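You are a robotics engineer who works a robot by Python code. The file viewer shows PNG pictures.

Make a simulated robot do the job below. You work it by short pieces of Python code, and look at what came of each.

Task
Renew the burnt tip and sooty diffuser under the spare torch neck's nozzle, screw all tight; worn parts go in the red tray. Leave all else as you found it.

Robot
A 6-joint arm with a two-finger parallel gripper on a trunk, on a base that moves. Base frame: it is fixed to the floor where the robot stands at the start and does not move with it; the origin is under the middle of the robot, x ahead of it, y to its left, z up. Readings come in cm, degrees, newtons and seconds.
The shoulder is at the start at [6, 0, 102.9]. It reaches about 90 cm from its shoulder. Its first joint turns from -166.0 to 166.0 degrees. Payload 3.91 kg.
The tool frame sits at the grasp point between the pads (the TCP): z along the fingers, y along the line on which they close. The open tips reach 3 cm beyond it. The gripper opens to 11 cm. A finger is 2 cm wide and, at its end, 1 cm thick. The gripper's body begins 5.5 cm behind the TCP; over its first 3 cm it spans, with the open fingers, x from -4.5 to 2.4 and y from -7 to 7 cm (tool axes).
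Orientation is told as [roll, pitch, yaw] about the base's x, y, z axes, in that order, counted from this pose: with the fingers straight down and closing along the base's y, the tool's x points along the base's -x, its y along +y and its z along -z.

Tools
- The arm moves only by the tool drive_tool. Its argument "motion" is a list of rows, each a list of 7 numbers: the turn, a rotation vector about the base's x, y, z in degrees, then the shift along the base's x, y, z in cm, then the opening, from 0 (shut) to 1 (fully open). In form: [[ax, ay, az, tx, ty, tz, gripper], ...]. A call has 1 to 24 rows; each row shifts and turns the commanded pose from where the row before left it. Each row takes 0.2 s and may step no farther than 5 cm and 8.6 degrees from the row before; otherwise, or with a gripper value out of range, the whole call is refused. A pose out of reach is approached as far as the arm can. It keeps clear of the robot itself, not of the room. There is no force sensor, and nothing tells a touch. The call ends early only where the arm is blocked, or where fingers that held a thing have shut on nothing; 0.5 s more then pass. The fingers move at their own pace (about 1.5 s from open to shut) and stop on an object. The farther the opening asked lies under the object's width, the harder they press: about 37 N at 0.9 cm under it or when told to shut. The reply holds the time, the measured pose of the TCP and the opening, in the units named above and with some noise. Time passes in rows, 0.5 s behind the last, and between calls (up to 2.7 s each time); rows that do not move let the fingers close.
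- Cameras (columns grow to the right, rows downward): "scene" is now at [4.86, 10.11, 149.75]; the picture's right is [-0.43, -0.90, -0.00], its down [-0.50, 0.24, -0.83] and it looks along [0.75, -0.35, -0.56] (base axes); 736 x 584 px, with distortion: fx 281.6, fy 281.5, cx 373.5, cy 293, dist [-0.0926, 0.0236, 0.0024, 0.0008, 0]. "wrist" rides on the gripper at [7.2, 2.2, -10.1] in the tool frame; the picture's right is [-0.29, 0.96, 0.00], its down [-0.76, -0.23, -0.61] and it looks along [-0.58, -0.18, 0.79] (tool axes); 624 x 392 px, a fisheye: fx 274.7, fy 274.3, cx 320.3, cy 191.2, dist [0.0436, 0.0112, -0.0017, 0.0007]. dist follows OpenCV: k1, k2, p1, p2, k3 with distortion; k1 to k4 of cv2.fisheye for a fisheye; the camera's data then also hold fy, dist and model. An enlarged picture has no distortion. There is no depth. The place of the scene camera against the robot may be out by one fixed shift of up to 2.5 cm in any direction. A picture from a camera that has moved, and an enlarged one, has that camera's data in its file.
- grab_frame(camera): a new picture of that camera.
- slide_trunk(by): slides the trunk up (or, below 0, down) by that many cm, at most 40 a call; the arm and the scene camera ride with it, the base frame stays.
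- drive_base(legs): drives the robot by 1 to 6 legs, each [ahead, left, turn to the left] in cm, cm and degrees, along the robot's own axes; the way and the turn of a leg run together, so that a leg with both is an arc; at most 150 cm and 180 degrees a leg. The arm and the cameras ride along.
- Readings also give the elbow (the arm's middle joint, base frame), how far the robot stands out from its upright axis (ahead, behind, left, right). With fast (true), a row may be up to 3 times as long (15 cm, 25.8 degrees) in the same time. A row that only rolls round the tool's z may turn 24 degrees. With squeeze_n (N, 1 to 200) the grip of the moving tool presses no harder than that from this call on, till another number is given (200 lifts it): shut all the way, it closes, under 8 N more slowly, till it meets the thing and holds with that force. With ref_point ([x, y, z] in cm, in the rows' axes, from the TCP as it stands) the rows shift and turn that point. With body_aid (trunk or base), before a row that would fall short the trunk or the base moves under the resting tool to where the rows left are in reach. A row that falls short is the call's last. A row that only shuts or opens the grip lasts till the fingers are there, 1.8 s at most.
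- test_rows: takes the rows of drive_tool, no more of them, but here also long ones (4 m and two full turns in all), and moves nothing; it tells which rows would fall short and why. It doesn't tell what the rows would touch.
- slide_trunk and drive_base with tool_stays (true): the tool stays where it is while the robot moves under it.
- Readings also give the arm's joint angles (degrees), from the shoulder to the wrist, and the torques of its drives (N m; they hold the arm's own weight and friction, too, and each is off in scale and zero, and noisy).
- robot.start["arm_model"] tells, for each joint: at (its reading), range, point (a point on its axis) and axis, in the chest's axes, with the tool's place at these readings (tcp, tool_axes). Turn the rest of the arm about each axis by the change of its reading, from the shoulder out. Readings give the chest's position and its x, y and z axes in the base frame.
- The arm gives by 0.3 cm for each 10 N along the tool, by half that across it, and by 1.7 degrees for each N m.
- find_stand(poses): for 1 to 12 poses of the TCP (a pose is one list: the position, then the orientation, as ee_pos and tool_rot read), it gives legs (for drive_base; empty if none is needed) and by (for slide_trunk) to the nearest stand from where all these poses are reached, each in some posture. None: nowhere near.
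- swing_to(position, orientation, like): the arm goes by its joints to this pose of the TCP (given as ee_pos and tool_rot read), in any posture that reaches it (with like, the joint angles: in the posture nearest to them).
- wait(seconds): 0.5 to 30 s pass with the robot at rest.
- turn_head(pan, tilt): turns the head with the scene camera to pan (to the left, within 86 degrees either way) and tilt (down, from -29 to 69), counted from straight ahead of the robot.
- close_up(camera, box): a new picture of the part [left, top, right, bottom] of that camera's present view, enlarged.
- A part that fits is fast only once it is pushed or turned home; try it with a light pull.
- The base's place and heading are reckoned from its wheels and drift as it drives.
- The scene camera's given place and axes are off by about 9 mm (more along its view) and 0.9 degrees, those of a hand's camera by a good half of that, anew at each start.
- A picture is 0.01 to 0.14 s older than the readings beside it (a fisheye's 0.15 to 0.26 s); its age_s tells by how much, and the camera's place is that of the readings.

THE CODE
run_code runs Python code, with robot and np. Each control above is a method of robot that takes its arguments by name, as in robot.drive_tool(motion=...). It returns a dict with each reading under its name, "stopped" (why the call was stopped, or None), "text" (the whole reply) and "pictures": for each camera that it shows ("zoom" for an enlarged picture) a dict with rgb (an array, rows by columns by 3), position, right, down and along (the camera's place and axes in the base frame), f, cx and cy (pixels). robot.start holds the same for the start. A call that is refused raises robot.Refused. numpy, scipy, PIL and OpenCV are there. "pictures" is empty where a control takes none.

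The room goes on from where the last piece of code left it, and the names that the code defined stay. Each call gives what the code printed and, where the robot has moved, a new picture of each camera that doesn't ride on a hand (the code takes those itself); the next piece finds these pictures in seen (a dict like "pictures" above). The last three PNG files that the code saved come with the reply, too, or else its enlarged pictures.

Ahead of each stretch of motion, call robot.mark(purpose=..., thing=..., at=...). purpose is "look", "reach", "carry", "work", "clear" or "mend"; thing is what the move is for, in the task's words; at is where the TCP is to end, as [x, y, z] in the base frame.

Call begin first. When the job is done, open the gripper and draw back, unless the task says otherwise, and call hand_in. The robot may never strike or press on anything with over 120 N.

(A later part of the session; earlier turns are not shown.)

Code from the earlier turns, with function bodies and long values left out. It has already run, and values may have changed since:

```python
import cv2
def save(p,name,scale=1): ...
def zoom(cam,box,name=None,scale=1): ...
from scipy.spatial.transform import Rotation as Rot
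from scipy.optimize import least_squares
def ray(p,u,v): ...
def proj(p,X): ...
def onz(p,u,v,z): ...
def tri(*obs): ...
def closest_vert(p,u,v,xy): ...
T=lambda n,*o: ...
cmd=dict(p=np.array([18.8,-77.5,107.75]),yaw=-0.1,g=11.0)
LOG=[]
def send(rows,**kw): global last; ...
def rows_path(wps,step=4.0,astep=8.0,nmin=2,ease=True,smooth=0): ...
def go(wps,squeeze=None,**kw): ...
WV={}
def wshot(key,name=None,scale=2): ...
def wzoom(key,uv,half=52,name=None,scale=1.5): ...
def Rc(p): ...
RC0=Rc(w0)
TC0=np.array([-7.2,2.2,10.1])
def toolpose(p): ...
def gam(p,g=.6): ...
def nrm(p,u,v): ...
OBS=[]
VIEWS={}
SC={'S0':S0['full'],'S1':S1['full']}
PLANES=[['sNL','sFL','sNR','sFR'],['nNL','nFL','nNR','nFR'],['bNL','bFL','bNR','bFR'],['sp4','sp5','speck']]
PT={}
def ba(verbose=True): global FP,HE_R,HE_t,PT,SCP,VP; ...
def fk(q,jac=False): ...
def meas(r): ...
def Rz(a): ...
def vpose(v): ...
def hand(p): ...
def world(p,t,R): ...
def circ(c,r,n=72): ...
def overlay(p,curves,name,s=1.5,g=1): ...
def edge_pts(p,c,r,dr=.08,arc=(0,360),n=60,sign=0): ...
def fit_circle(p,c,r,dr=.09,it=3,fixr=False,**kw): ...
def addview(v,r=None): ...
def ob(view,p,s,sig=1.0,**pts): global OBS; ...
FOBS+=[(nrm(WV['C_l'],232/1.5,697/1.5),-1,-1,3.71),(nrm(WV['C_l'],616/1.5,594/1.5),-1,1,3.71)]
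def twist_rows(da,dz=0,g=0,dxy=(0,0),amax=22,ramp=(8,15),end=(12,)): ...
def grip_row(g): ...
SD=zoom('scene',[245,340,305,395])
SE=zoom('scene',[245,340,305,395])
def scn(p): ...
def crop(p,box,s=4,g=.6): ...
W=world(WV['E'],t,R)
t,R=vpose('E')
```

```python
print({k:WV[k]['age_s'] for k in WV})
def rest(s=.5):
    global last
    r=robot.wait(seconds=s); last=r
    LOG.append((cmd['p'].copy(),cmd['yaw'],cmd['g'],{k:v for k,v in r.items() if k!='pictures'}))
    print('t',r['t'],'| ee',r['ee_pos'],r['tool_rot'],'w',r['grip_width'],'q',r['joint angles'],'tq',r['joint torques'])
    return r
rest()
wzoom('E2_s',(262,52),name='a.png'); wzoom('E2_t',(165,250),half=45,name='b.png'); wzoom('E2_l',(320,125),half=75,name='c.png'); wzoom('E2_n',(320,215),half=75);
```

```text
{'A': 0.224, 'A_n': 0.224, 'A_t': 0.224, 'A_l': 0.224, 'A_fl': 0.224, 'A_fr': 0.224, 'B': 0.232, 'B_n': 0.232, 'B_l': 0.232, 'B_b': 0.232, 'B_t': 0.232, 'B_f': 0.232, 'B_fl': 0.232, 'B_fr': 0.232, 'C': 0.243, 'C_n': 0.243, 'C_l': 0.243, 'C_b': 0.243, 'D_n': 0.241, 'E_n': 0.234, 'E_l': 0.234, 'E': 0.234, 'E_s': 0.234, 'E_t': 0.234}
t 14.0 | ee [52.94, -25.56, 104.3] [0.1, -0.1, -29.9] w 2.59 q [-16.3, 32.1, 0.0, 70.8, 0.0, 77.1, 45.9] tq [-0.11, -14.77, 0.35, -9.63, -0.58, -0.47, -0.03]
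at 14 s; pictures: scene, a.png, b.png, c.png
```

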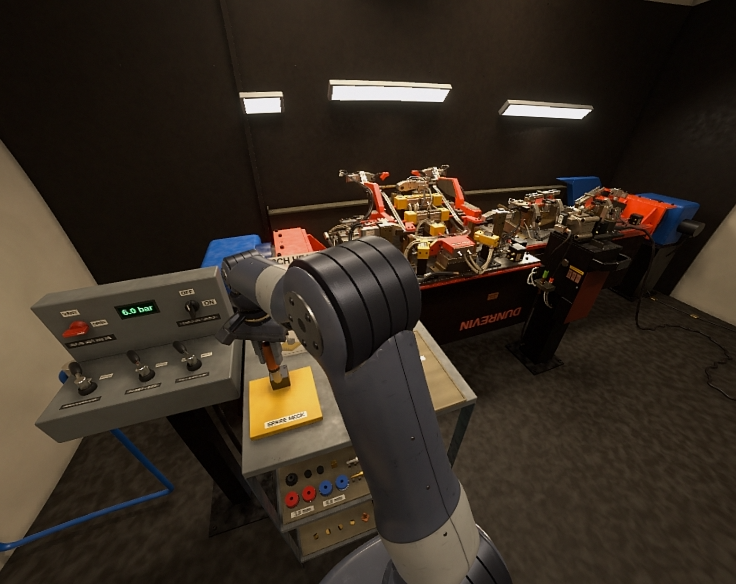

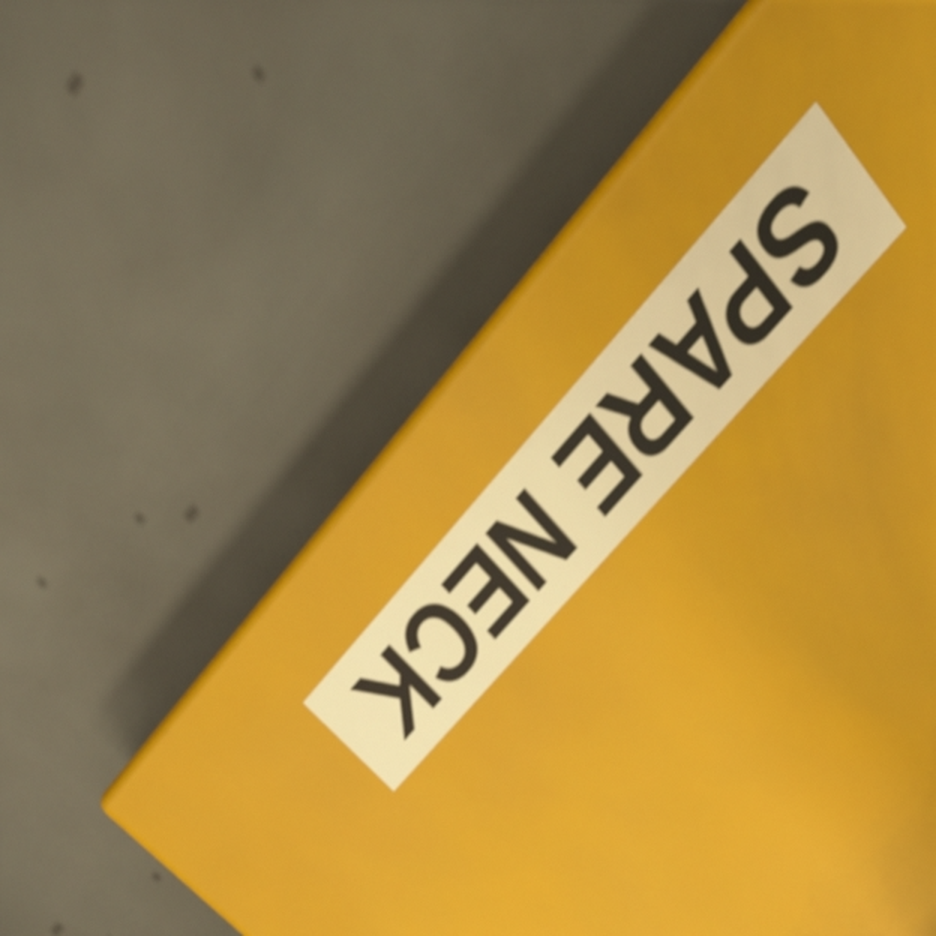

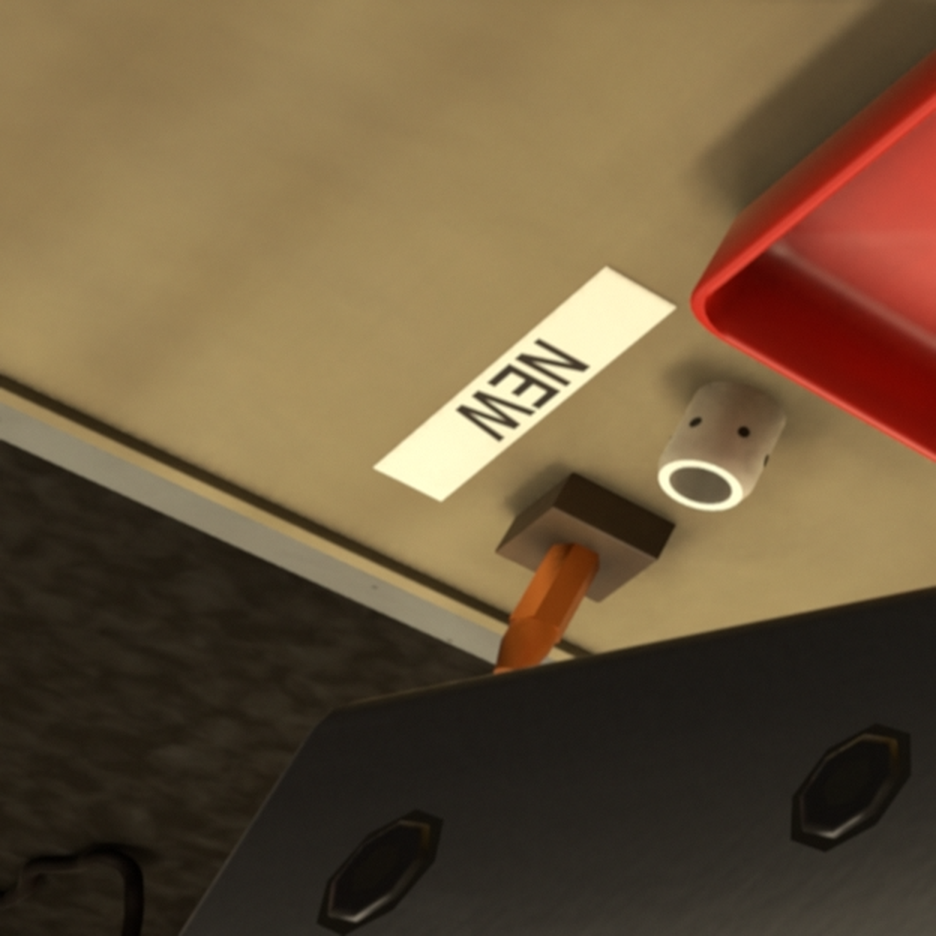

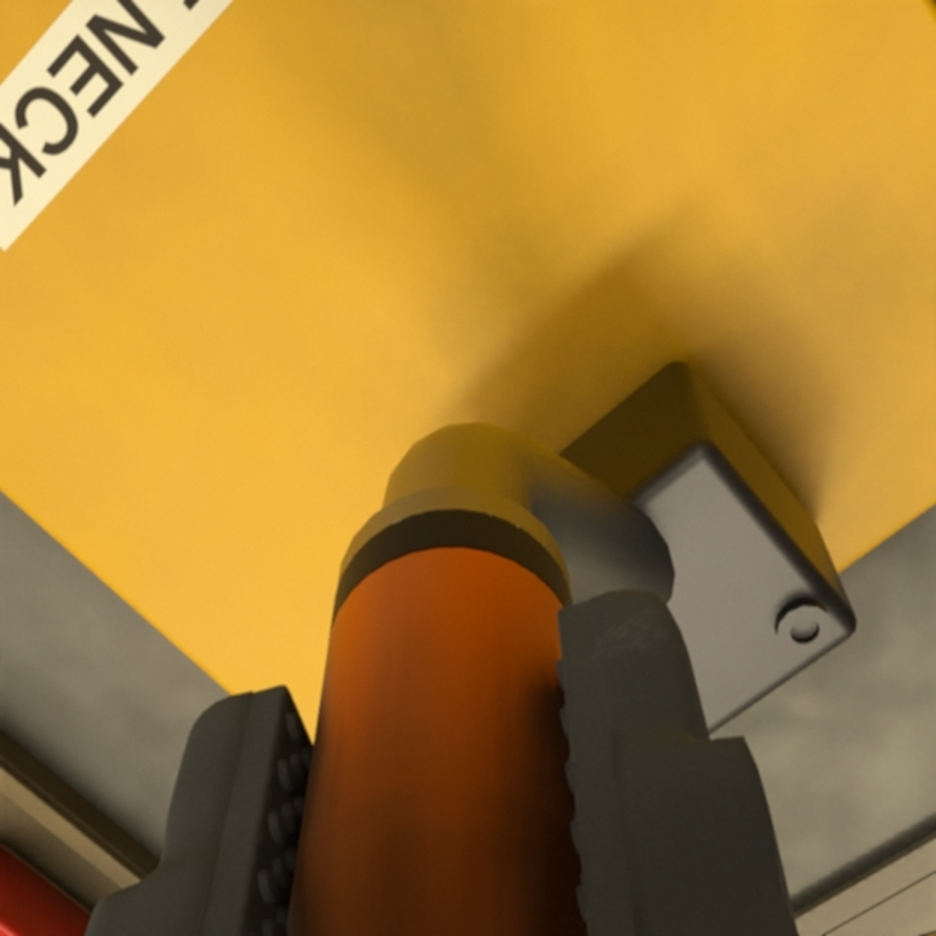

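```python
VS={'A':[.2,.2,.1,.2,.2,1.5],'B':[.07,.1,.15,.2,.2,1.5],'C':[.06,.06,.3,.2,.2,.15],'E':[.05,.05,.05,.12,.12,8]}
OFF={}   # (view,point)-> known offset
RAD=[]   # (view,point,distance/radius ratio, radius name)
HOBS=[]
def ba(verbose=True,show=None):
    global HE_t,HE_R,PT,VP,SCP,FP,SOL
    cnt={}
    for v,n,_,_ in OBS: cnt.setdefault(n,set()).add(v)
    names=[n for n in cnt if len(cnt[n])>1]; vs=[v for v in VIEWS if any(o[0]==v for o in OBS)]; ss=list(SC)
    obs=[o for o in OBS if o[1] in names]
    def cams(x):
        t=TC0+x[:3]; R=Rot.from_rotvec(np.radians(x[3:6])).as_matrix()@RC0
        C={};V={};k=10
        for v in vs:
            Rt=Rot.from_rotvec(np.radians(x[k+3:k+6])).as_matrix()@Rz(VIEWS[v][1]); pt=VIEWS[v][0]+x[k:k+3]
            C[v]=(pt+Rt@t,Rt@R,pt,Rt);V[v]=x[k:k+6];k+=6
        for v in ss:
            C[v]=(SC[v]['position']+x[k:k+3],Rot.from_rotvec(np.radians(x[k+3:k+6])).as_matrix()@Rc(SC[v]));V[v]=x[k:k+6];k+=6
        return t,R,C,V,k
    x0=np.zeros(10+6*(len(vs)+len(ss))); _,_,C,_,k0=cams(x0)
    P0=[]
    for n in names:
        A=np.zeros((3,3));b=np.zeros(3)
        for v,m,d,_ in obs:
            if m==n: dd=C[v][1]@d;M=np.eye(3)-np.outer(dd,dd);A+=M;b+=M@C[v][0]
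        P0.append(PT[n] if n in PT else np.linalg.solve(A,b))
    x0=np.r_[x0,np.ravel(P0)]
    def res(x):
        t,R,C,V,k=cams(x); P=dict(zip(names,x[k:].reshape(-1,3))); r=[]
        for v,n,d,s in obs:
            c=C[v][1].T@(P[n]+OFF.get((v,n),0)-C[v][0]); r+=list((c/np.linalg.norm(c)-d)/s)
        for d,sx,sy,w in FOBS:
            c=R.T@(np.array([sx*(.9+x[6]),sy*(w/2+.05+x[7]),-3+x[8]])-t); r+=list((c/np.linalg.norm(c)-d)/(FSIG/1400))
        for v,n,ratio in RAD:
            dist=np.linalg.norm(P[n]+OFF.get((v,n),0)-C[v][0]); r.append((dist/(ratio*(.775+x[9]))-1)/.003)
        for v,n in HOBS:
            r.append((C[v][3].T@(P[n]-C[v][2]))[1]/.03)
        r+=list(x[:3]/.5)+list(x[3:6]/.6)+[x[6]/.15,x[7]/.05,x[8]/.1,x[9]/.05]
        for v in vs: r+=list(V[v]/np.array(VS.get(v,[.04,.04,.04,.1,.1,.1])))
        for v in ss: r+=list(V[v][:3]/2)+list(V[v][3:]/1)
        r+=list((V['S0']-V['S1'])/np.array([1,1,.1,.1,.1,.7]))
        for pl in PLANES:
            z=np.array([P[n][2] for n in pl if n in P]); r+=list((z-z.mean())/.01)
        return np.array(r)
    x0=least_squares(res,x0,max_nfev=8).x
    sol=least_squares(res,x0,loss='soft_l1',f_scale=2.); SOL=sol
    sd=np.sqrt(np.diag(np.linalg.inv(sol.jac.T@sol.jac)))
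    HE_t,HE_R,C,VP,k=cams(sol.x); SCP=C; FP=sol.x[6:9]
    PT=dict(zip(names,sol.x[k:].reshape(-1,3)))
    e=np.linalg.norm(sol.fun[:3*len(obs)].reshape(-1,3),axis=1)
    if verbose:
        print('cost',round(sol.cost,1),'HE',sol.x[:10],'sd',sd[:10]); 
        for v in VP: print(' ',v,VP[v])
        print('bad',[(o[0],o[1],round(a,1)) for o,a in zip(obs,e) if a>2.5])
        for n,s in zip(names,sd[k:].reshape(-1,3)):
            if show is None or n in show: print(n,PT[n],s)
FSIG=6
addview('E2')
ob('E2',WV['E2_s'],1.5,sNL=(816,101),sFL=(906.5,227),sNR=(303,702),sFR=(394,792))
ob('E2',WV['E2_l'],1.5,sig=1.5,scrL=(804,625))
ob('E2',WV['E2_t'],1.5,nNL=(607,266),nFL=(677,307),nNR=(373,467),nFR=(441,501),diff=(701,485),bNL=(552,504),bFL=(658,559),bNR=(496,551),bNLb=(572,473),bFLb=(676,526))
ob('E',WV['E_t'],1.5,nNL=(716,323),nFL=(785,360),nNR=(511,530),nFR=(578,560),diff=(820,532))
for v,key,c in [('A','A_n',(-3.72,1.29,-8.9)),('B','B_n',(-.42,-.15,-3.86)),('C','C_n',(-.15,0,2.75)),('E2','E2_n',(-.2,.06,2.75))]:
    h=hand(WV[key])
    if v in 'AB':
        d=[o[2] for o in OBS if o[0]==v and o[1]=='noz'][0]; d=HE_R@d; c=HE_t+d*(c[2]-HE_t[2])/d[2]
    c,rr,e=fit_circle(h,c,.775,sign=1); print(v,c,rr,e)
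    ob(v,WV[key],1,sig=.5,noz=proj(h,c)[0]); RAD.append((v,'noz',np.linalg.norm(c-HE_t)/rr))
OFF[('E2','noz')]=np.array([0,0,.07]); HOBS=[('E2','noz')]
ba(show=['noz','oldtip','diff','tip','nNL','sNL'])
t,R=vpose('E2'); print('E2',t,'noz in hand',R.T@(PT['noz']+[0,0,.07]-t))
```

```text
A [-3.743  1.28  -8.9  ] 0.7753137339888082 6.387386242584503e-05
B [-0.435 -0.145 -3.86 ] 0.777179472860719 0.000320552808902308
C [-0.12  -0.027  2.75 ] 0.7801622925133539 0.00028002352173289724
E2 [-0.218  0.065  2.75 ] 0.7687574031478446 0.00023099222889466642
cost 23.0 HE [-0.529  0.351  0.051  0.004 -0.103 -0.02   0.062  0.018 -0.001  0.011] sd [0.067 0.053 0.14  0.098 0.115 0.314 0.033 0.03  0.098 0.006]
  A [-0.151 -0.007 -0.038  0.084 -0.079  0.087]
  B [-0.059 -0.102 -0.135 -0.325  0.137  0.567]
  C [ 0.028 -0.146 -0.001  0.137 -0.017  0.106]
  E [ 0.018  0.028  0.01   0.024 -0.043 -4.417]
  E2 [ 0.001  0.043  0.009 -0.031  0.052 -0.051]
  S0 [-1.563  0.959 -0.492  0.121 -0.057  0.458]
  S1 [-1.347  0.962 -0.496  0.142 -0.063  0.183]
bad []
oldtip [ 52.998 -25.53  106.385] [0.036 0.042 0.131]
sNL [ 46.247 -19.872  87.826] [0.07  0.069 0.189]
diff [ 54.34  -58.918  88.818] [0.193 0.261 0.211]
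nNL [ 50.297 -56.467  86.849] [0.179 0.242 0.221]
tip [ 53.671 -64.856  90.804] [0.227 0.307 0.209]
noz [ 52.991 -25.528 106.722] [0.032 0.041 0.124]
E2 [ 52.941 -25.517 104.309] noz in hand [0.052 0.018 2.482]
at 14 s; pictures: none, as the robot has not moved
```

```python
r=send(twist_rows(212,.12,dxy=(-.1,-.08)))
rest(); addview('F')
wshot('F','a.png'); wzoom('F_n',(320,215),half=75); wzoom('F_l',(320,125),half=75,name='b.png')
SF=zoom('scene',[245,340,305,395])
save(np.hstack([crop(SD,(280,240,440,380)),crop(SF,(280,240,440,380))]),'c.png')
W=world(WV['F'],*meas(last)); print({n:proj(W,PT[n])[0].round() for n in PT})
```

```text
t 16.8 cmd [ 53.08 -25.5  104.58] 182.0 | ee [53.1, -25.6, 104.32] [0.0, 0.1, -177.8] w 2.59 j7 -166.3 tq [0.13, -15.27, 0.45, -6.79, -0.69, 0.69, 0.0]  
t 17.3 | ee [53.1, -25.6, 104.32] [0.0, 0.1, -177.7] w 2.59 q [-16.2, 31.9, 0.0, 70.7, 0.0, 77.1, -166.4] tq [0.08, -15.47, 0.72, -6.67, -0.76, 0.74, 0.0]
{'oldtip': array([314., 230.]), 'scrR': array([324.,  28.]), 'scrL': array([281.,  35.]), 'speck': array([337.,  -9.]), 'plFR': array([395.,  -3.]), 'sNL': array([285., 162.]), 'sFL': array([281., 150.]), 'sNR': array([372., 150.]), 'sFR': array([371., 137.]), 'sp4': array([389., 166.]), 'sp5': array([403., 182.]), 'diff': array([597.,  45.]), 'nNL': array([568.,  74.]), 'nFL': array([571.,  62.]), 'nNR': array([615.,  78.]), 'nFR': array([618.,  67.]), 'bNL': array([611.,  57.]), 'bFL': array([616.,  37.]), 'bNR': array([623.,  58.]), 'bFR': array([627.,  39.]), 'bNLb': array([606.,  54.]), 'bFLb': array([610.,  35.]), 'tip': array([638.,  54.]), 'noz': array([314., 236.])}
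at 17 s; pictures: scene, a.png, b.png, c.png
```

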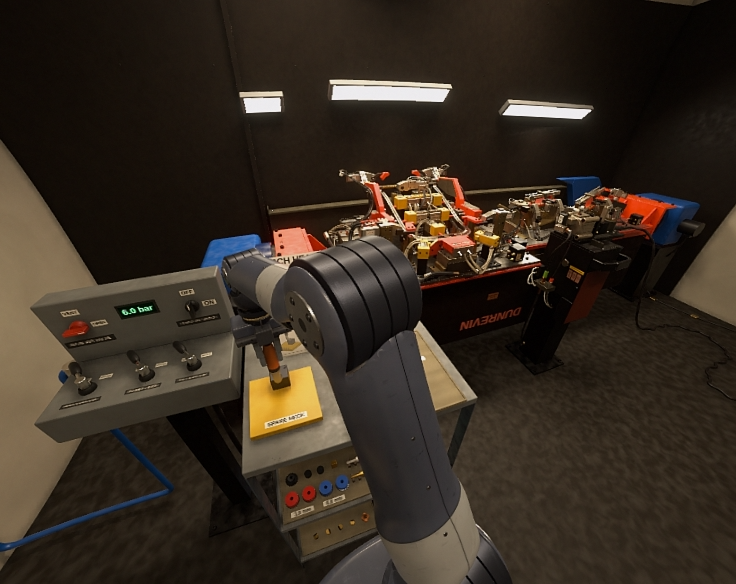

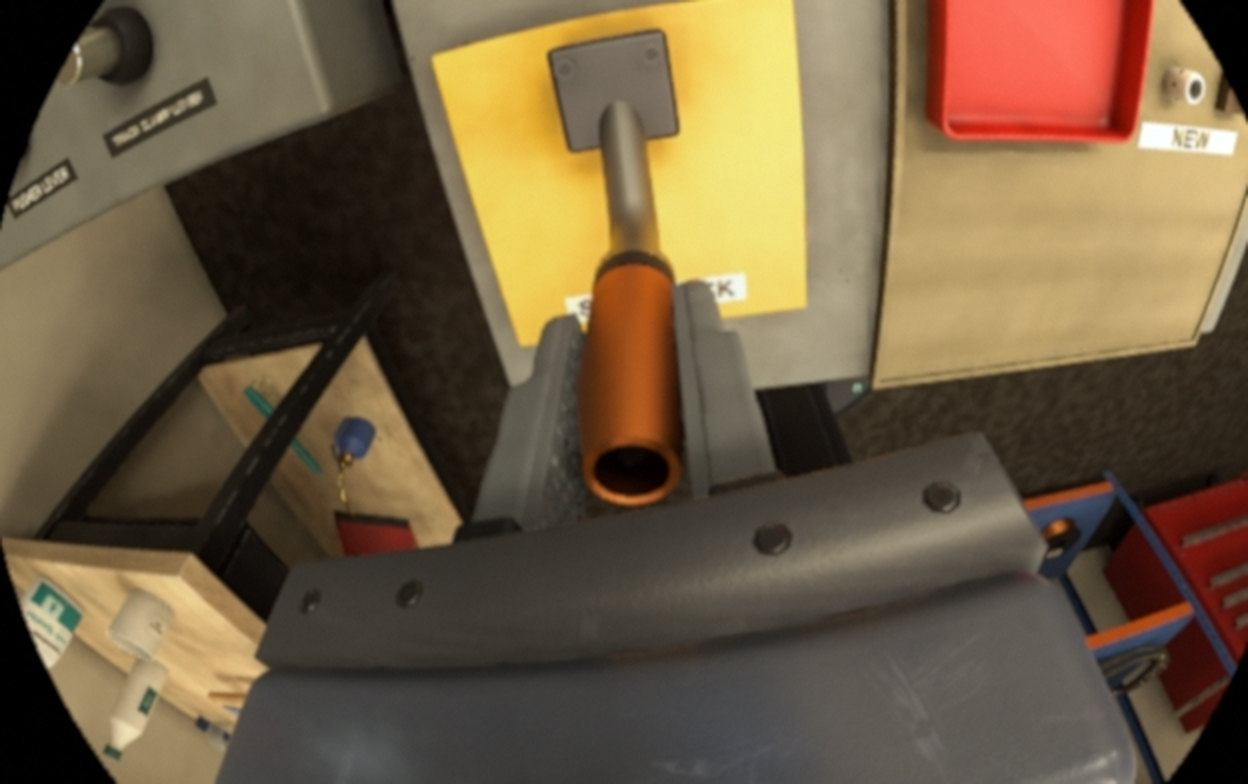

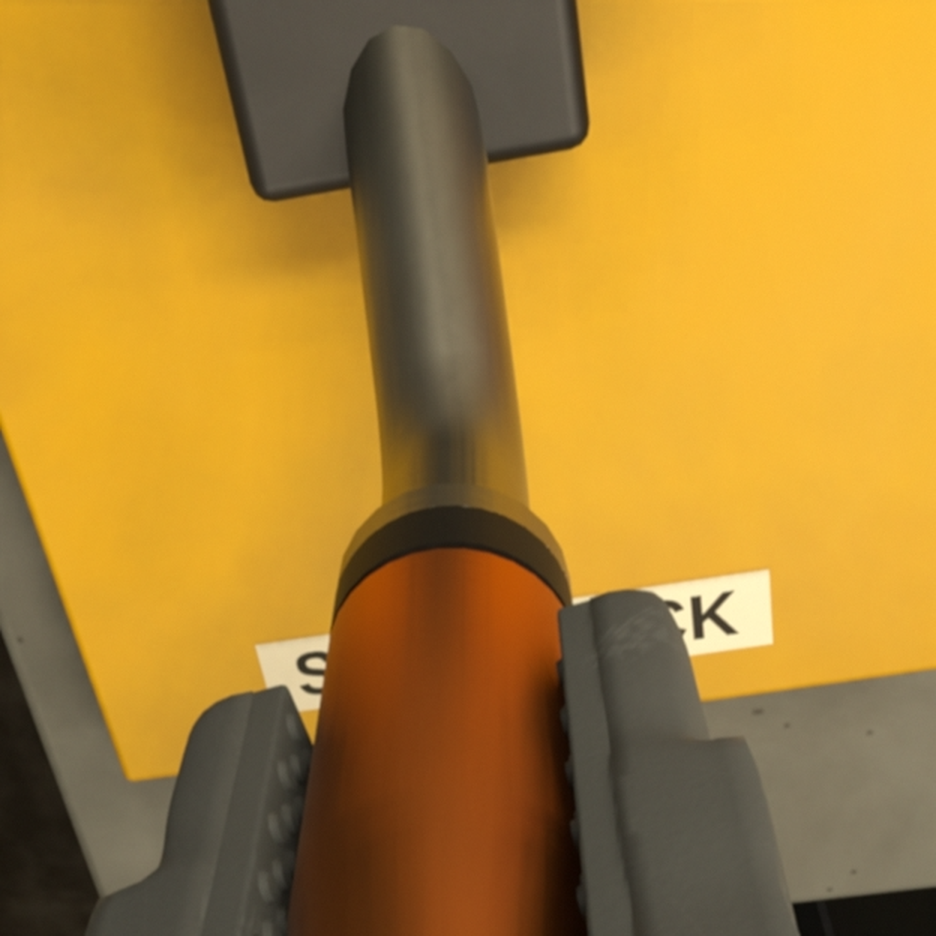

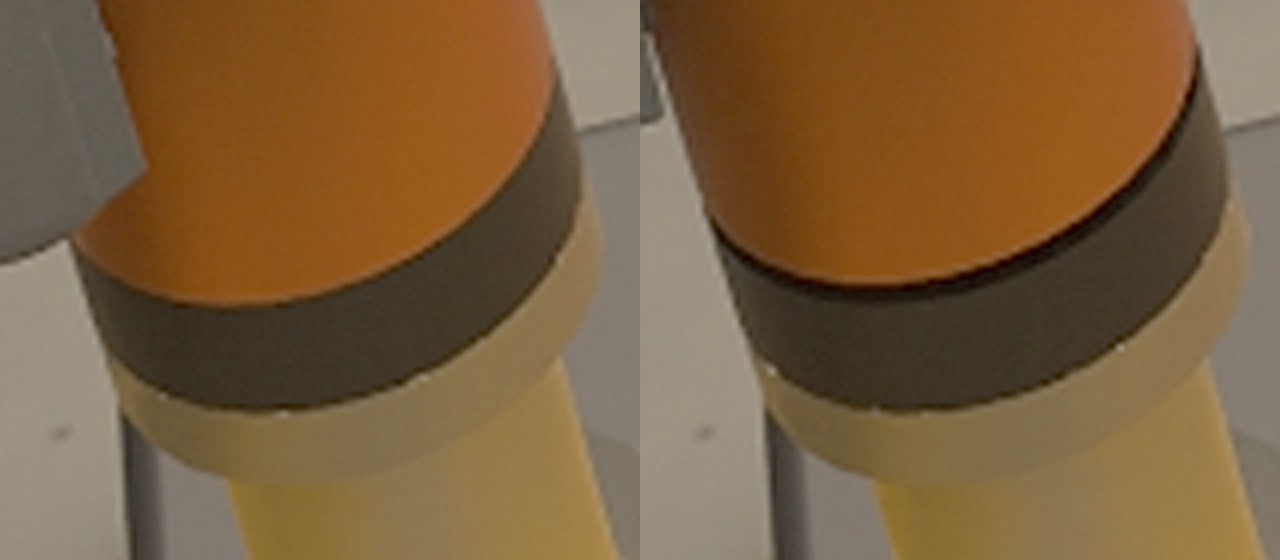

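```python
def shift(a,b,box):
    A=cv2.cvtColor(a['rgb'],cv2.COLOR_RGB2GRAY).astype(np.float32)[box[1]:box[3],box[0]:box[2]]
    B=cv2.cvtColor(b['rgb'],cv2.COLOR_RGB2GRAY).astype(np.float32)[box[1]:box[3],box[0]:box[2]]
    try:
        cc,M=cv2.findTransformECC(A,B,np.eye(2,3,dtype=np.float32),cv2.MOTION_TRANSLATION,(3,100,1e-5),None,5); return M[:,2].round(2)
    except Exception as e: return None
def platecheck(S): print('card',shift(SD,S,(520,0,640,110)),'block',shift(SD,S,(450,240,550,480)),'plate corner',shift(SD,S,(70,400,160,480)))
platecheck(SE);platecheck(SF); print(SD['f'])
wzoom('F_b',(302,52),name='a.png'); wzoom('F_t',(585,55),half=38,name='b.png')
def force(r,base=None):
    J=fk(r['joint angles'],True); return J
print(fk(last['joint angles'],True))
```

```text
card [ 1.48 -0.68] block [-0.38 -0.15] plate corner [-0.26 -0.1 ]
card [ 2.33 -0.64] block [1.28 0.01] plate corner [ 0.95 -0.05]
2851.4
[[ 0.137 -0.47   0.     0.    -0.    -1.   ]
 [ 0.017  0.005 -0.489 -0.279  0.96  -0.   ]
 [-0.     0.     0.     0.     0.     0.   ]
 [-0.295 -0.086 -0.322 -0.279  0.96  -0.   ]
 [-0.056  0.192  0.     0.937  0.272 -0.218]
 [-0.197 -0.057 -0.001 -0.279  0.96  -0.   ]
 [ 0.     0.     0.     0.005  0.001 -1.   ]]
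at 17 s; pictures: a.png, b.png
```

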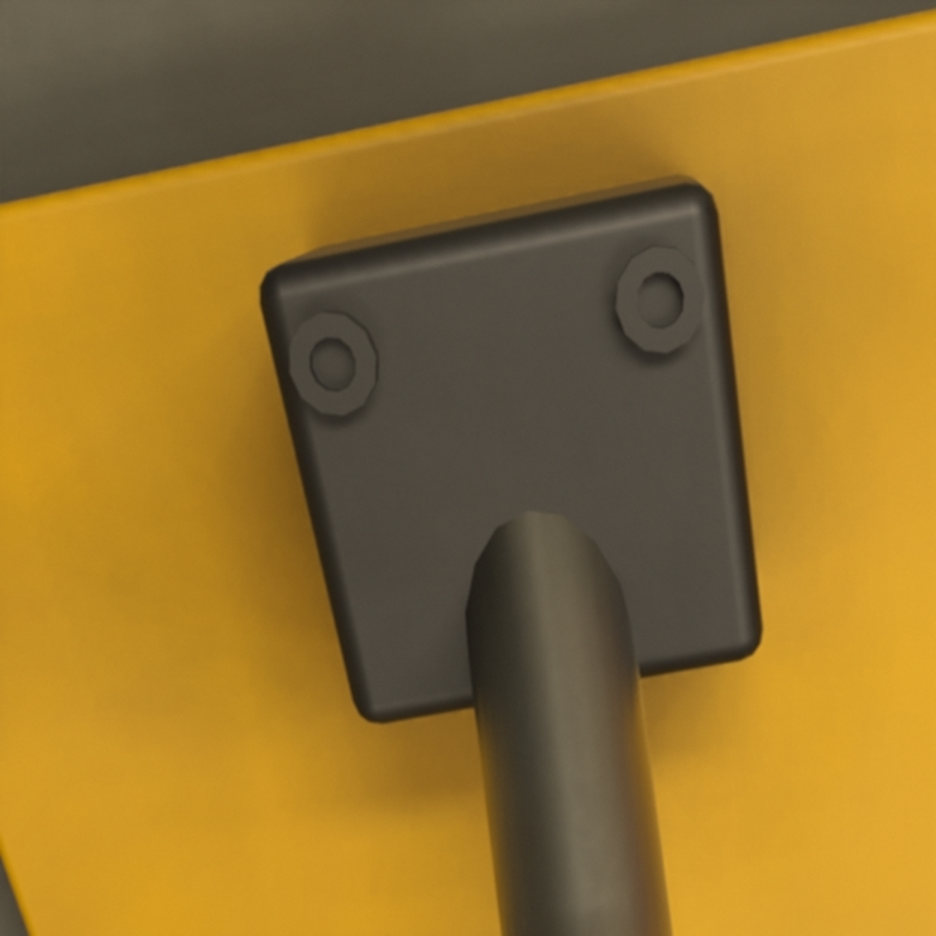

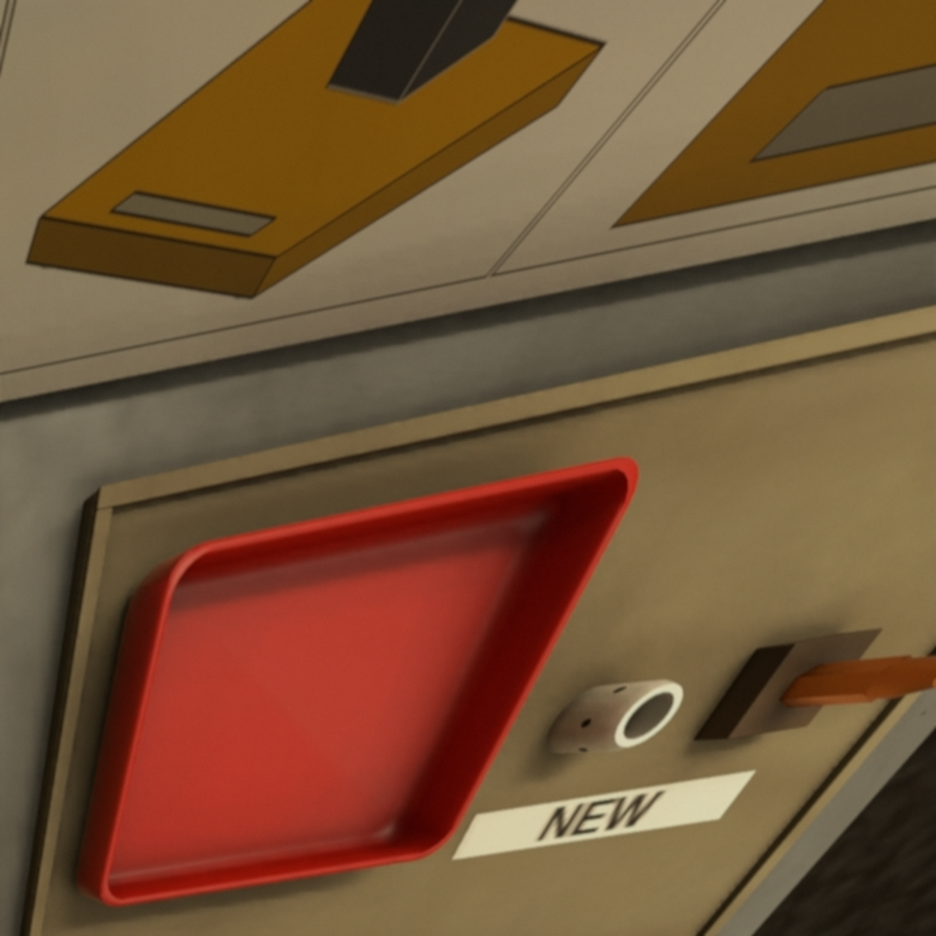

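```python
ob('F',WV['F_b'],1.5,scrL=(332.5,364),scrR=(660,300))
ob('F',WV['F_l'],1.5,sFL=(256,644),sFR=(769.5,570),sNR=(773,643),sp4=(870,732))
ob('F',WV['F_t'],1.5,sig=2,nNL=(452,859),nFL=(478,815),nNR=(723,818),nFR=(756,770),diff=(649,713))
h=hand(WV['F_n']); c,rr,e=fit_circle(h,(0.05,0,2.48),.785,sign=1); print(c,rr,e)
ob('F',WV['F_n'],1,sig=.5,noz=proj(h,c)[0]); RAD.append(('F','noz',np.linalg.norm(c-HE_t)/rr)); OFF[('F','noz')]=np.array([0,0,.18]); HOBS.append(('F','noz'))
OBS=[o for o in OBS if not(o[0]=='F' and o[1]=='sp4')]
ba(show=['noz','oldtip','diff','tip','nNL','sNL'])
t,R=vpose('F'); print('F',t,'noz in hand',R.T@(PT['noz']+[0,0,.18]-t))
r=send([[0,0,0,0,0,.15,0],[0,0,0,0,0,.15,0]])
SG=zoom('scene',[245,340,305,395]); platecheck(SG)
save(np.hstack([crop(SF,(280,240,440,380)),crop(SG,(280,240,440,380))]),'c.png')
```

```text
[0.047 0.017 2.48 ] 0.7867583874909253 0.0002978892813625955
cost 28.9 HE [-0.521  0.36   0.035 -0.055 -0.097 -0.056  0.063  0.016 -0.001  0.014] sd [0.062 0.049 0.137 0.064 0.086 0.313 0.033 0.029 0.098 0.005]
  A [-0.123 -0.028 -0.036  0.057 -0.086  0.107]
  B [-0.01  -0.144 -0.156 -0.413  0.17   0.583]
  C [ 0.067 -0.193 -0.046  0.059  0.012  0.128]
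  E [ 0.013  0.011 -0.012  0.041 -0.039 -4.396]
  E2 [-0.01   0.026 -0.024 -0.025  0.048 -0.03 ]
  F [-0.015  0.035  0.059  0.04  -0.024 -0.029]
  S0 [-1.703  1.042 -0.442  0.092 -0.046  0.461]
  S1 [-1.469  0.93  -0.444  0.115 -0.053  0.184]
bad []
oldtip [ 53.012 -25.576 106.308] [0.03  0.031 0.126]
sNL [ 46.226 -19.909  87.7  ] [0.065 0.061 0.172]
diff [ 54.337 -59.064  88.718] [0.189 0.244 0.187]
nNL [ 50.276 -56.587  86.764] [0.175 0.225 0.194]
tip [ 53.662 -65.005  90.721] [0.223 0.289 0.187]
noz [ 53.005 -25.575 106.643] [0.026 0.028 0.12 ]
F [ 53.085 -25.565 104.379] noz in hand [0.075 0.005 2.444]
t 17.9 cmd [ 53.08 -25.5  104.88] 182.0 | ee [53.1, -25.6, 104.32] [0.0, 0.1, -177.7] w 2.59 j7 -166.3 tq [-0.44, -18.6, 0.51, -9.62, -0.31, 0.38, 0.03]  
card [ 1.53 -0.79] block [0.02 0.09] plate corner [-0.38  0.17]
at 18 s; pictures: scene, c.png
```

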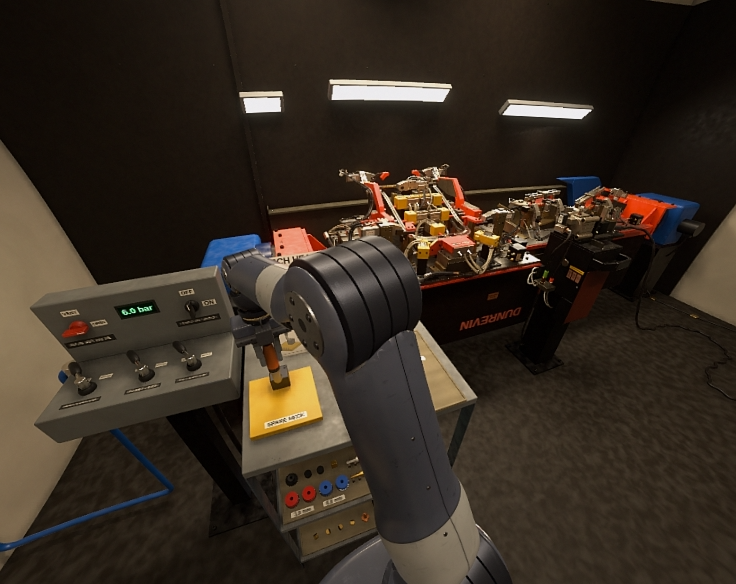

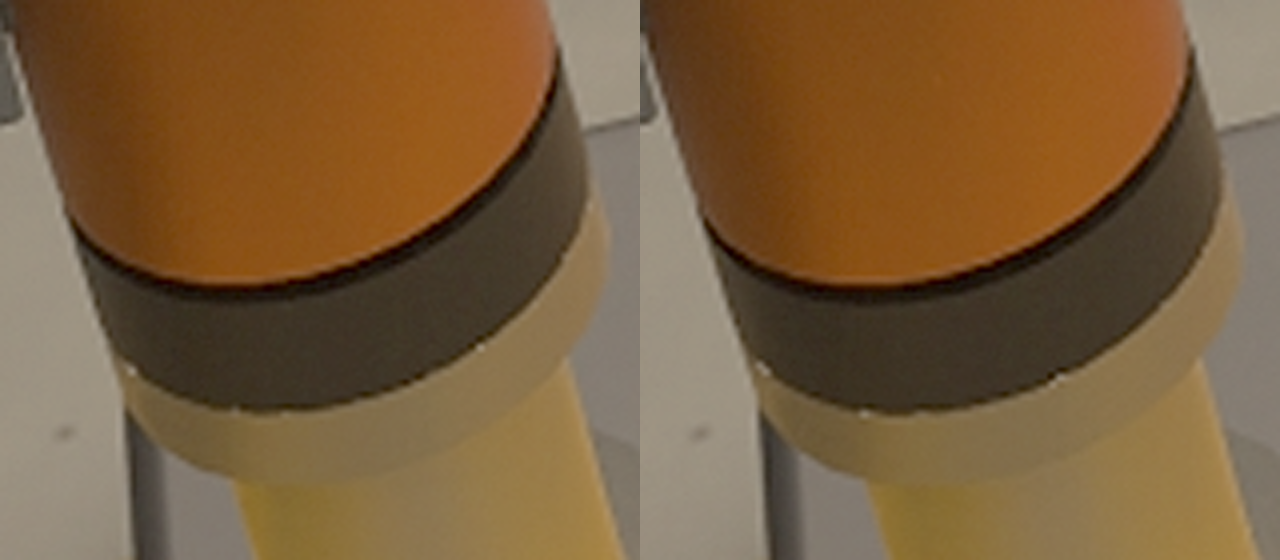

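```python
robot.mark(purpose='work',thing='nozzle',at=[53.05,-25.55,104.9])
r=send(grip_row(3.6)+twist_rows(-332,-.4,g=3.6,dxy=(-.03,-.05),amax=24,ramp=(12,)))
r=send(grip_row(0)+twist_rows(332,.45,amax=23))
SG=zoom('scene',[245,340,305,395]); platecheck(SG)
wzoom('G_n',(320,215),half=75); print(fit_circle(hand(WV['G_n']),(0.05,0,2.5),.785,sign=1))
save(np.hstack([crop(SF,(280,240,440,380)),crop(SG,(280,240,440,380))]),'c.png')
```

```text
t 21.8 cmd [ 53.05 -25.55 104.48] -150.0 | ee [53.08, -25.43, 104.28] [0.3, -0.1, -150.0] w 3.56 j7 166.1 tq [-1.55, -14.33, 0.41, -8.48, -0.18, 0.2, 0.07]  
t 26.1 cmd [ 53.05 -25.55 104.93] 182.0 | ee [52.96, -25.57, 104.52] [0.1, -0.2, -177.6] w 2.59 j7 -166.5 tq [0.09, -16.06, 0.44, -8.46, -0.7, 0.51, 0.05]  
card [ 2.39 -0.64] block [0.63 0.13] plate corner [0.27 0.2 ]
(array([0.033, 0.009, 2.5  ]), np.float64(0.7880160640548558), 0.0004141697511065856)
at 26 s; pictures: scene, c.png
```

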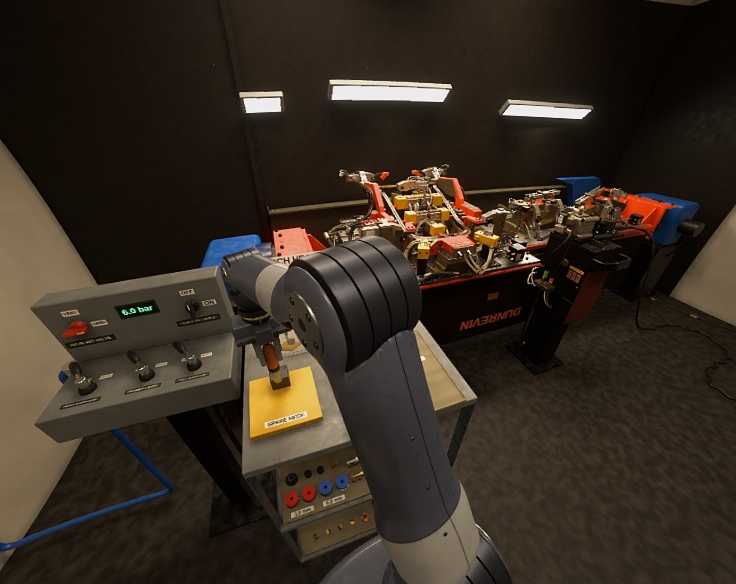

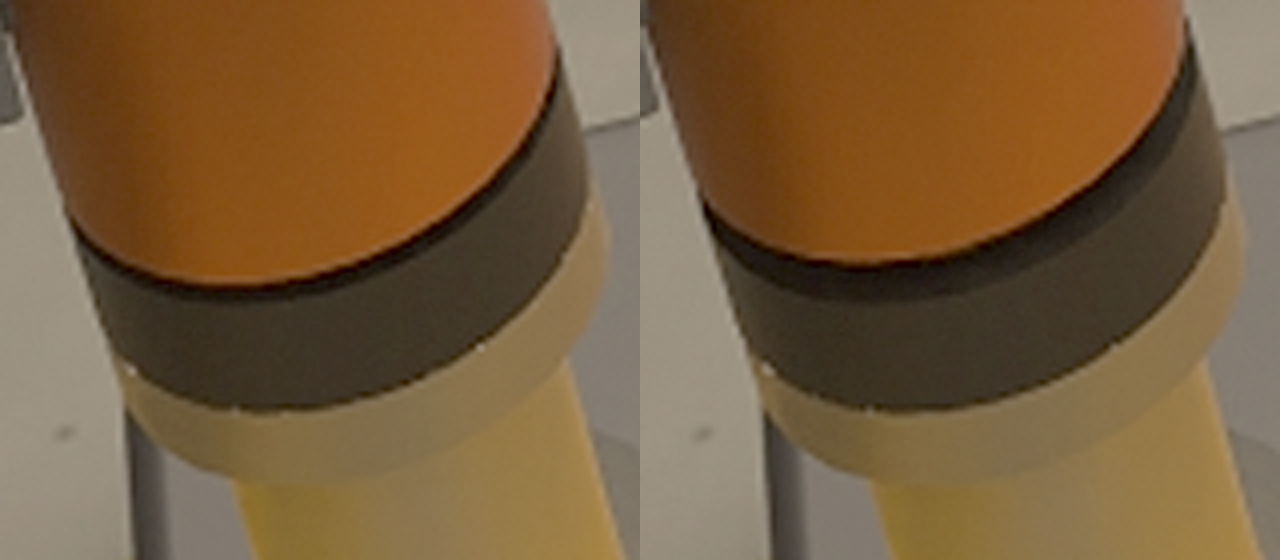

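```python
r=send([[0,0,0,0,0,.25,0]])
SH=zoom('scene',[245,340,305,395]); platecheck(SH)
save(np.hstack([crop(SG,(280,240,440,380)),crop(SH,(280,240,440,380))]),'c.png')
```

```text
t 26.6 cmd [ 53.05 -25.55 105.18] 182.0 | ee [52.96, -25.57, 104.52] [0.1, -0.2, -177.5] w 2.59 j7 -166.6 tq [0.78, -19.3, 0.52, -11.32, -0.85, 0.09, -0.02]  
card [ 2.83 -1.42] block [ 1.41 -0.81] plate corner [ 1.13 -0.87]
at 27 s; pictures: scene, c.png
```

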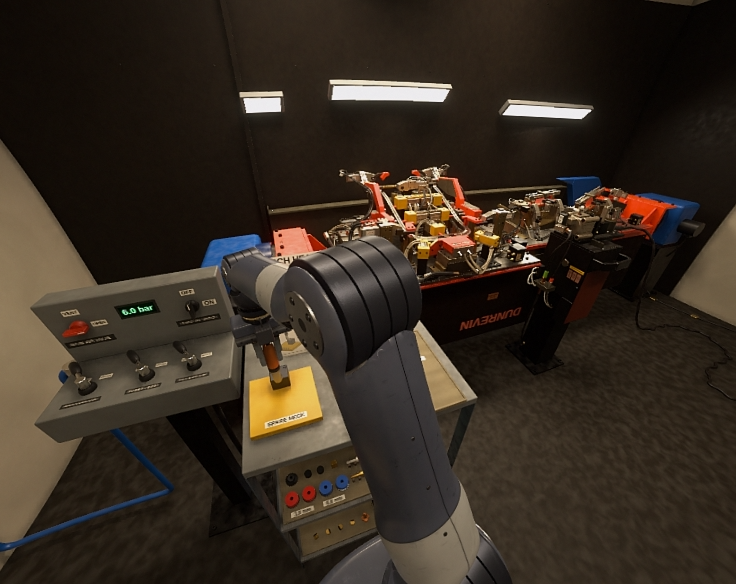

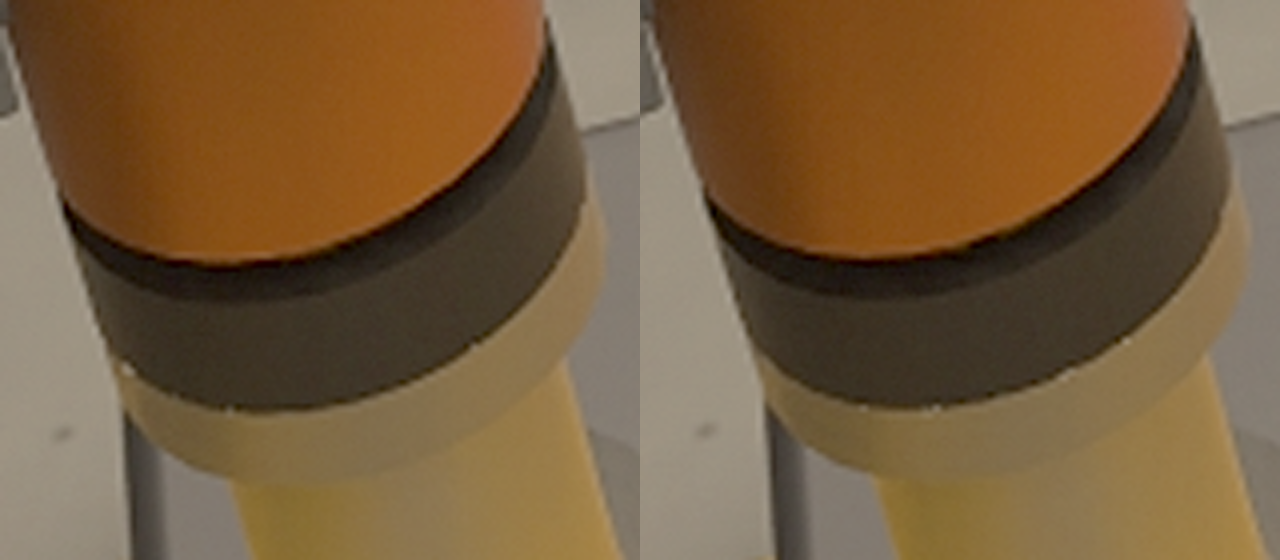

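```python
robot.mark(purpose='work',thing='nozzle',at=[53.03,-25.55,105.2])
r=send(grip_row(3.6)+twist_rows(-332,-.5,g=3.6,dxy=(-.02,0),amax=24,ramp=(12,)))
r=send(grip_row(0)+twist_rows(130,.5,amax=23))
SH=zoom('scene',[245,340,305,395]); platecheck(SH)
wzoom('H_n',(320,215),half=75); print(fit_circle(hand(WV['H_n']),(0.05,0,2.5),.785,sign=1))
save(np.hstack([crop(SG,(280,240,440,380)),crop(SH,(280,240,440,380))]),'c.png')
```

```text
t 30.5 cmd [ 53.03 -25.55 104.68] -150.0 | ee [53.12, -25.56, 104.56] [0.0, -0.1, -149.9] w 3.58 j7 165.5 tq [-1.8, -14.31, 0.52, -8.58, -0.18, 0.04, -0.01]  
t 33.0 cmd [ 53.03 -25.55 105.18] -20.0 | ee [53.07, -25.51, 105.04] [-0.2, 0.0, -20.1] w 2.59 j7 35.9 tq [-1.5, -14.78, 0.65, -8.87, -0.12, 0.29, 0.08]  
card [ 0.61 -0.13] block [-0.54  0.39] plate corner [-0.51  0.38]
(array([ 0.081, -0.05 ,  2.5  ]), np.float64(0.8017958787924432), 0.00021044418484583716)
at 33 s; pictures: scene, c.png
```

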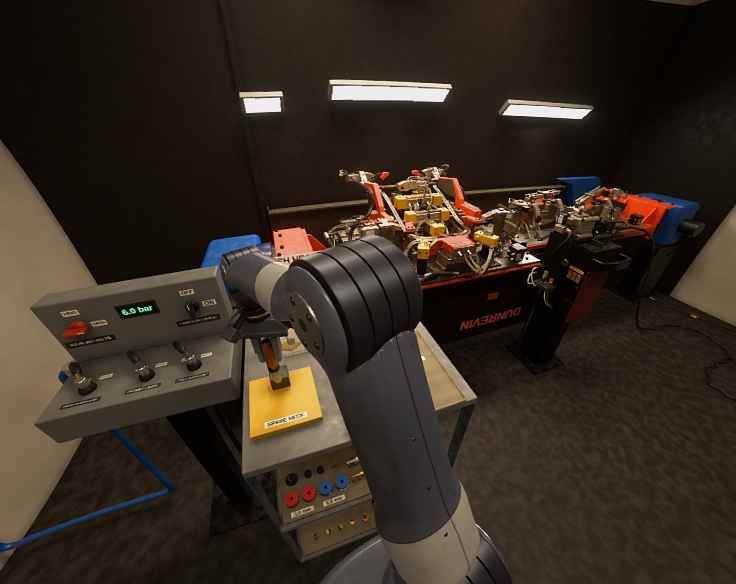

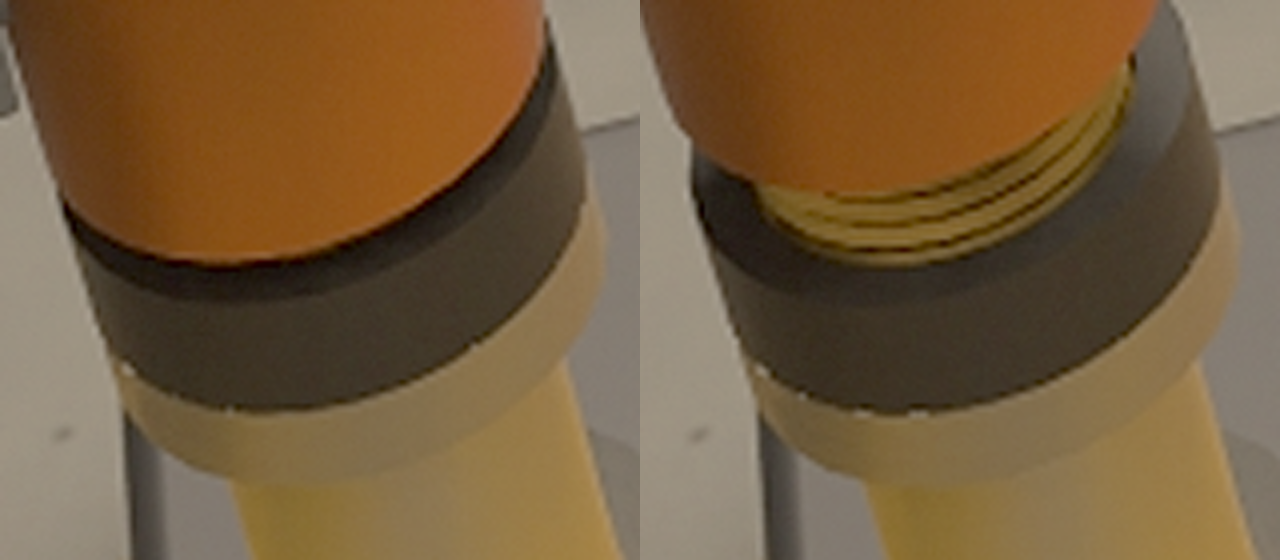

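```python
robot.mark(purpose='carry',thing='nozzle',at=[45,-46,91.2])
up=[[0,0,0,0,0,d,0] for d in (.5,.9,1.2,1.4,1.5,1.5)]
c0=dict(cmd); cmd['p']=cmd['p']+[0,0,7]
rows=rows_path([(52.3,-27.5,113,-20,0),(46,-43,110,-20,0),(45,-46,100,-20,0),(45,-46,92.6,-20,0)],smooth=2,step=3.6)
cmd.update(c0)
r=send(up+rows); rest(); addview('I')
wshot('I','a.png'); wzoom('I_n',(320,215),half=75); wzoom('I_l',(320,125),half=75)
print(fit_circle(hand(WV['I_n']),(0.05,0,2.6),.785,sign=1))
SI=zoom('scene',[245,340,305,395],'b.png')
F=robot.grab_frame(camera='scene')['pictures']['scene']; uv=proj(scn(F),[45,-46,89])[0]; print(uv)
SI2=zoom('scene',[int(uv[0])-30,int(uv[1])-30,int(uv[0])+30,int(uv[1])+25],'c.png')
W=world(WV['I'],*meas(last)); print({n:proj(W,PT[n])[0].round() for n in PT})
```

```text
t 36.9 cmd [ 45.  -46.   92.6] -20.0 | ee [45.33, -46.13, 92.49] [-0.3, 0.1, -19.9] w 2.59 j7 9.7 tq [-1.33, -12.75, 0.69, -7.12, -0.06, 0.2, -0.02]  
t 37.4 | ee [45.33, -46.14, 92.54] [-0.3, 0.1, -19.9] w 2.59 q [9.9, 29.3, 0.0, 98.4, -0.2, 52.3, 9.7] tq [-1.18, -13.11, 0.52, -7.04, -0.11, 0.24, 0.05]
(array([-0.018, -0.015,  2.6  ]), np.float64(0.7936429164499629), 0.0003739412099795225)
[368.429 390.322]
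{'oldtip': array([-142.,  107.]), 'scrR': array([621., 194.]), 'scrL': array([649., 176.]), 'speck': array([560., 183.]), 'plFR': array([525., 209.]), 'sNL': array([641., -26.]), 'sFL': array([643.,  -4.]), 'sNR': array([543.,  11.]), 'sFR': array([548.,  36.]), 'sp4': array([478., -35.]), 'sp5': array([431., -69.]), 'diff': array([267., 293.]), 'nNL': array([258., 246.]), 'nFL': array([268., 256.]), 'nNR': array([189., 273.]), 'nFR': array([199., 281.]), 'bNL': array([226., 288.]), 'bFL': array([242., 300.]), 'bNR': array([211., 293.]), 'bFR': array([227., 304.]), 'bNLb': array([228., 281.]), 'bFLb': array([244., 293.]), 'tip': array([220., 321.]), 'noz': array([-135.,  103.])}
at 37 s; pictures: scene, a.png, b.png, c.png
```

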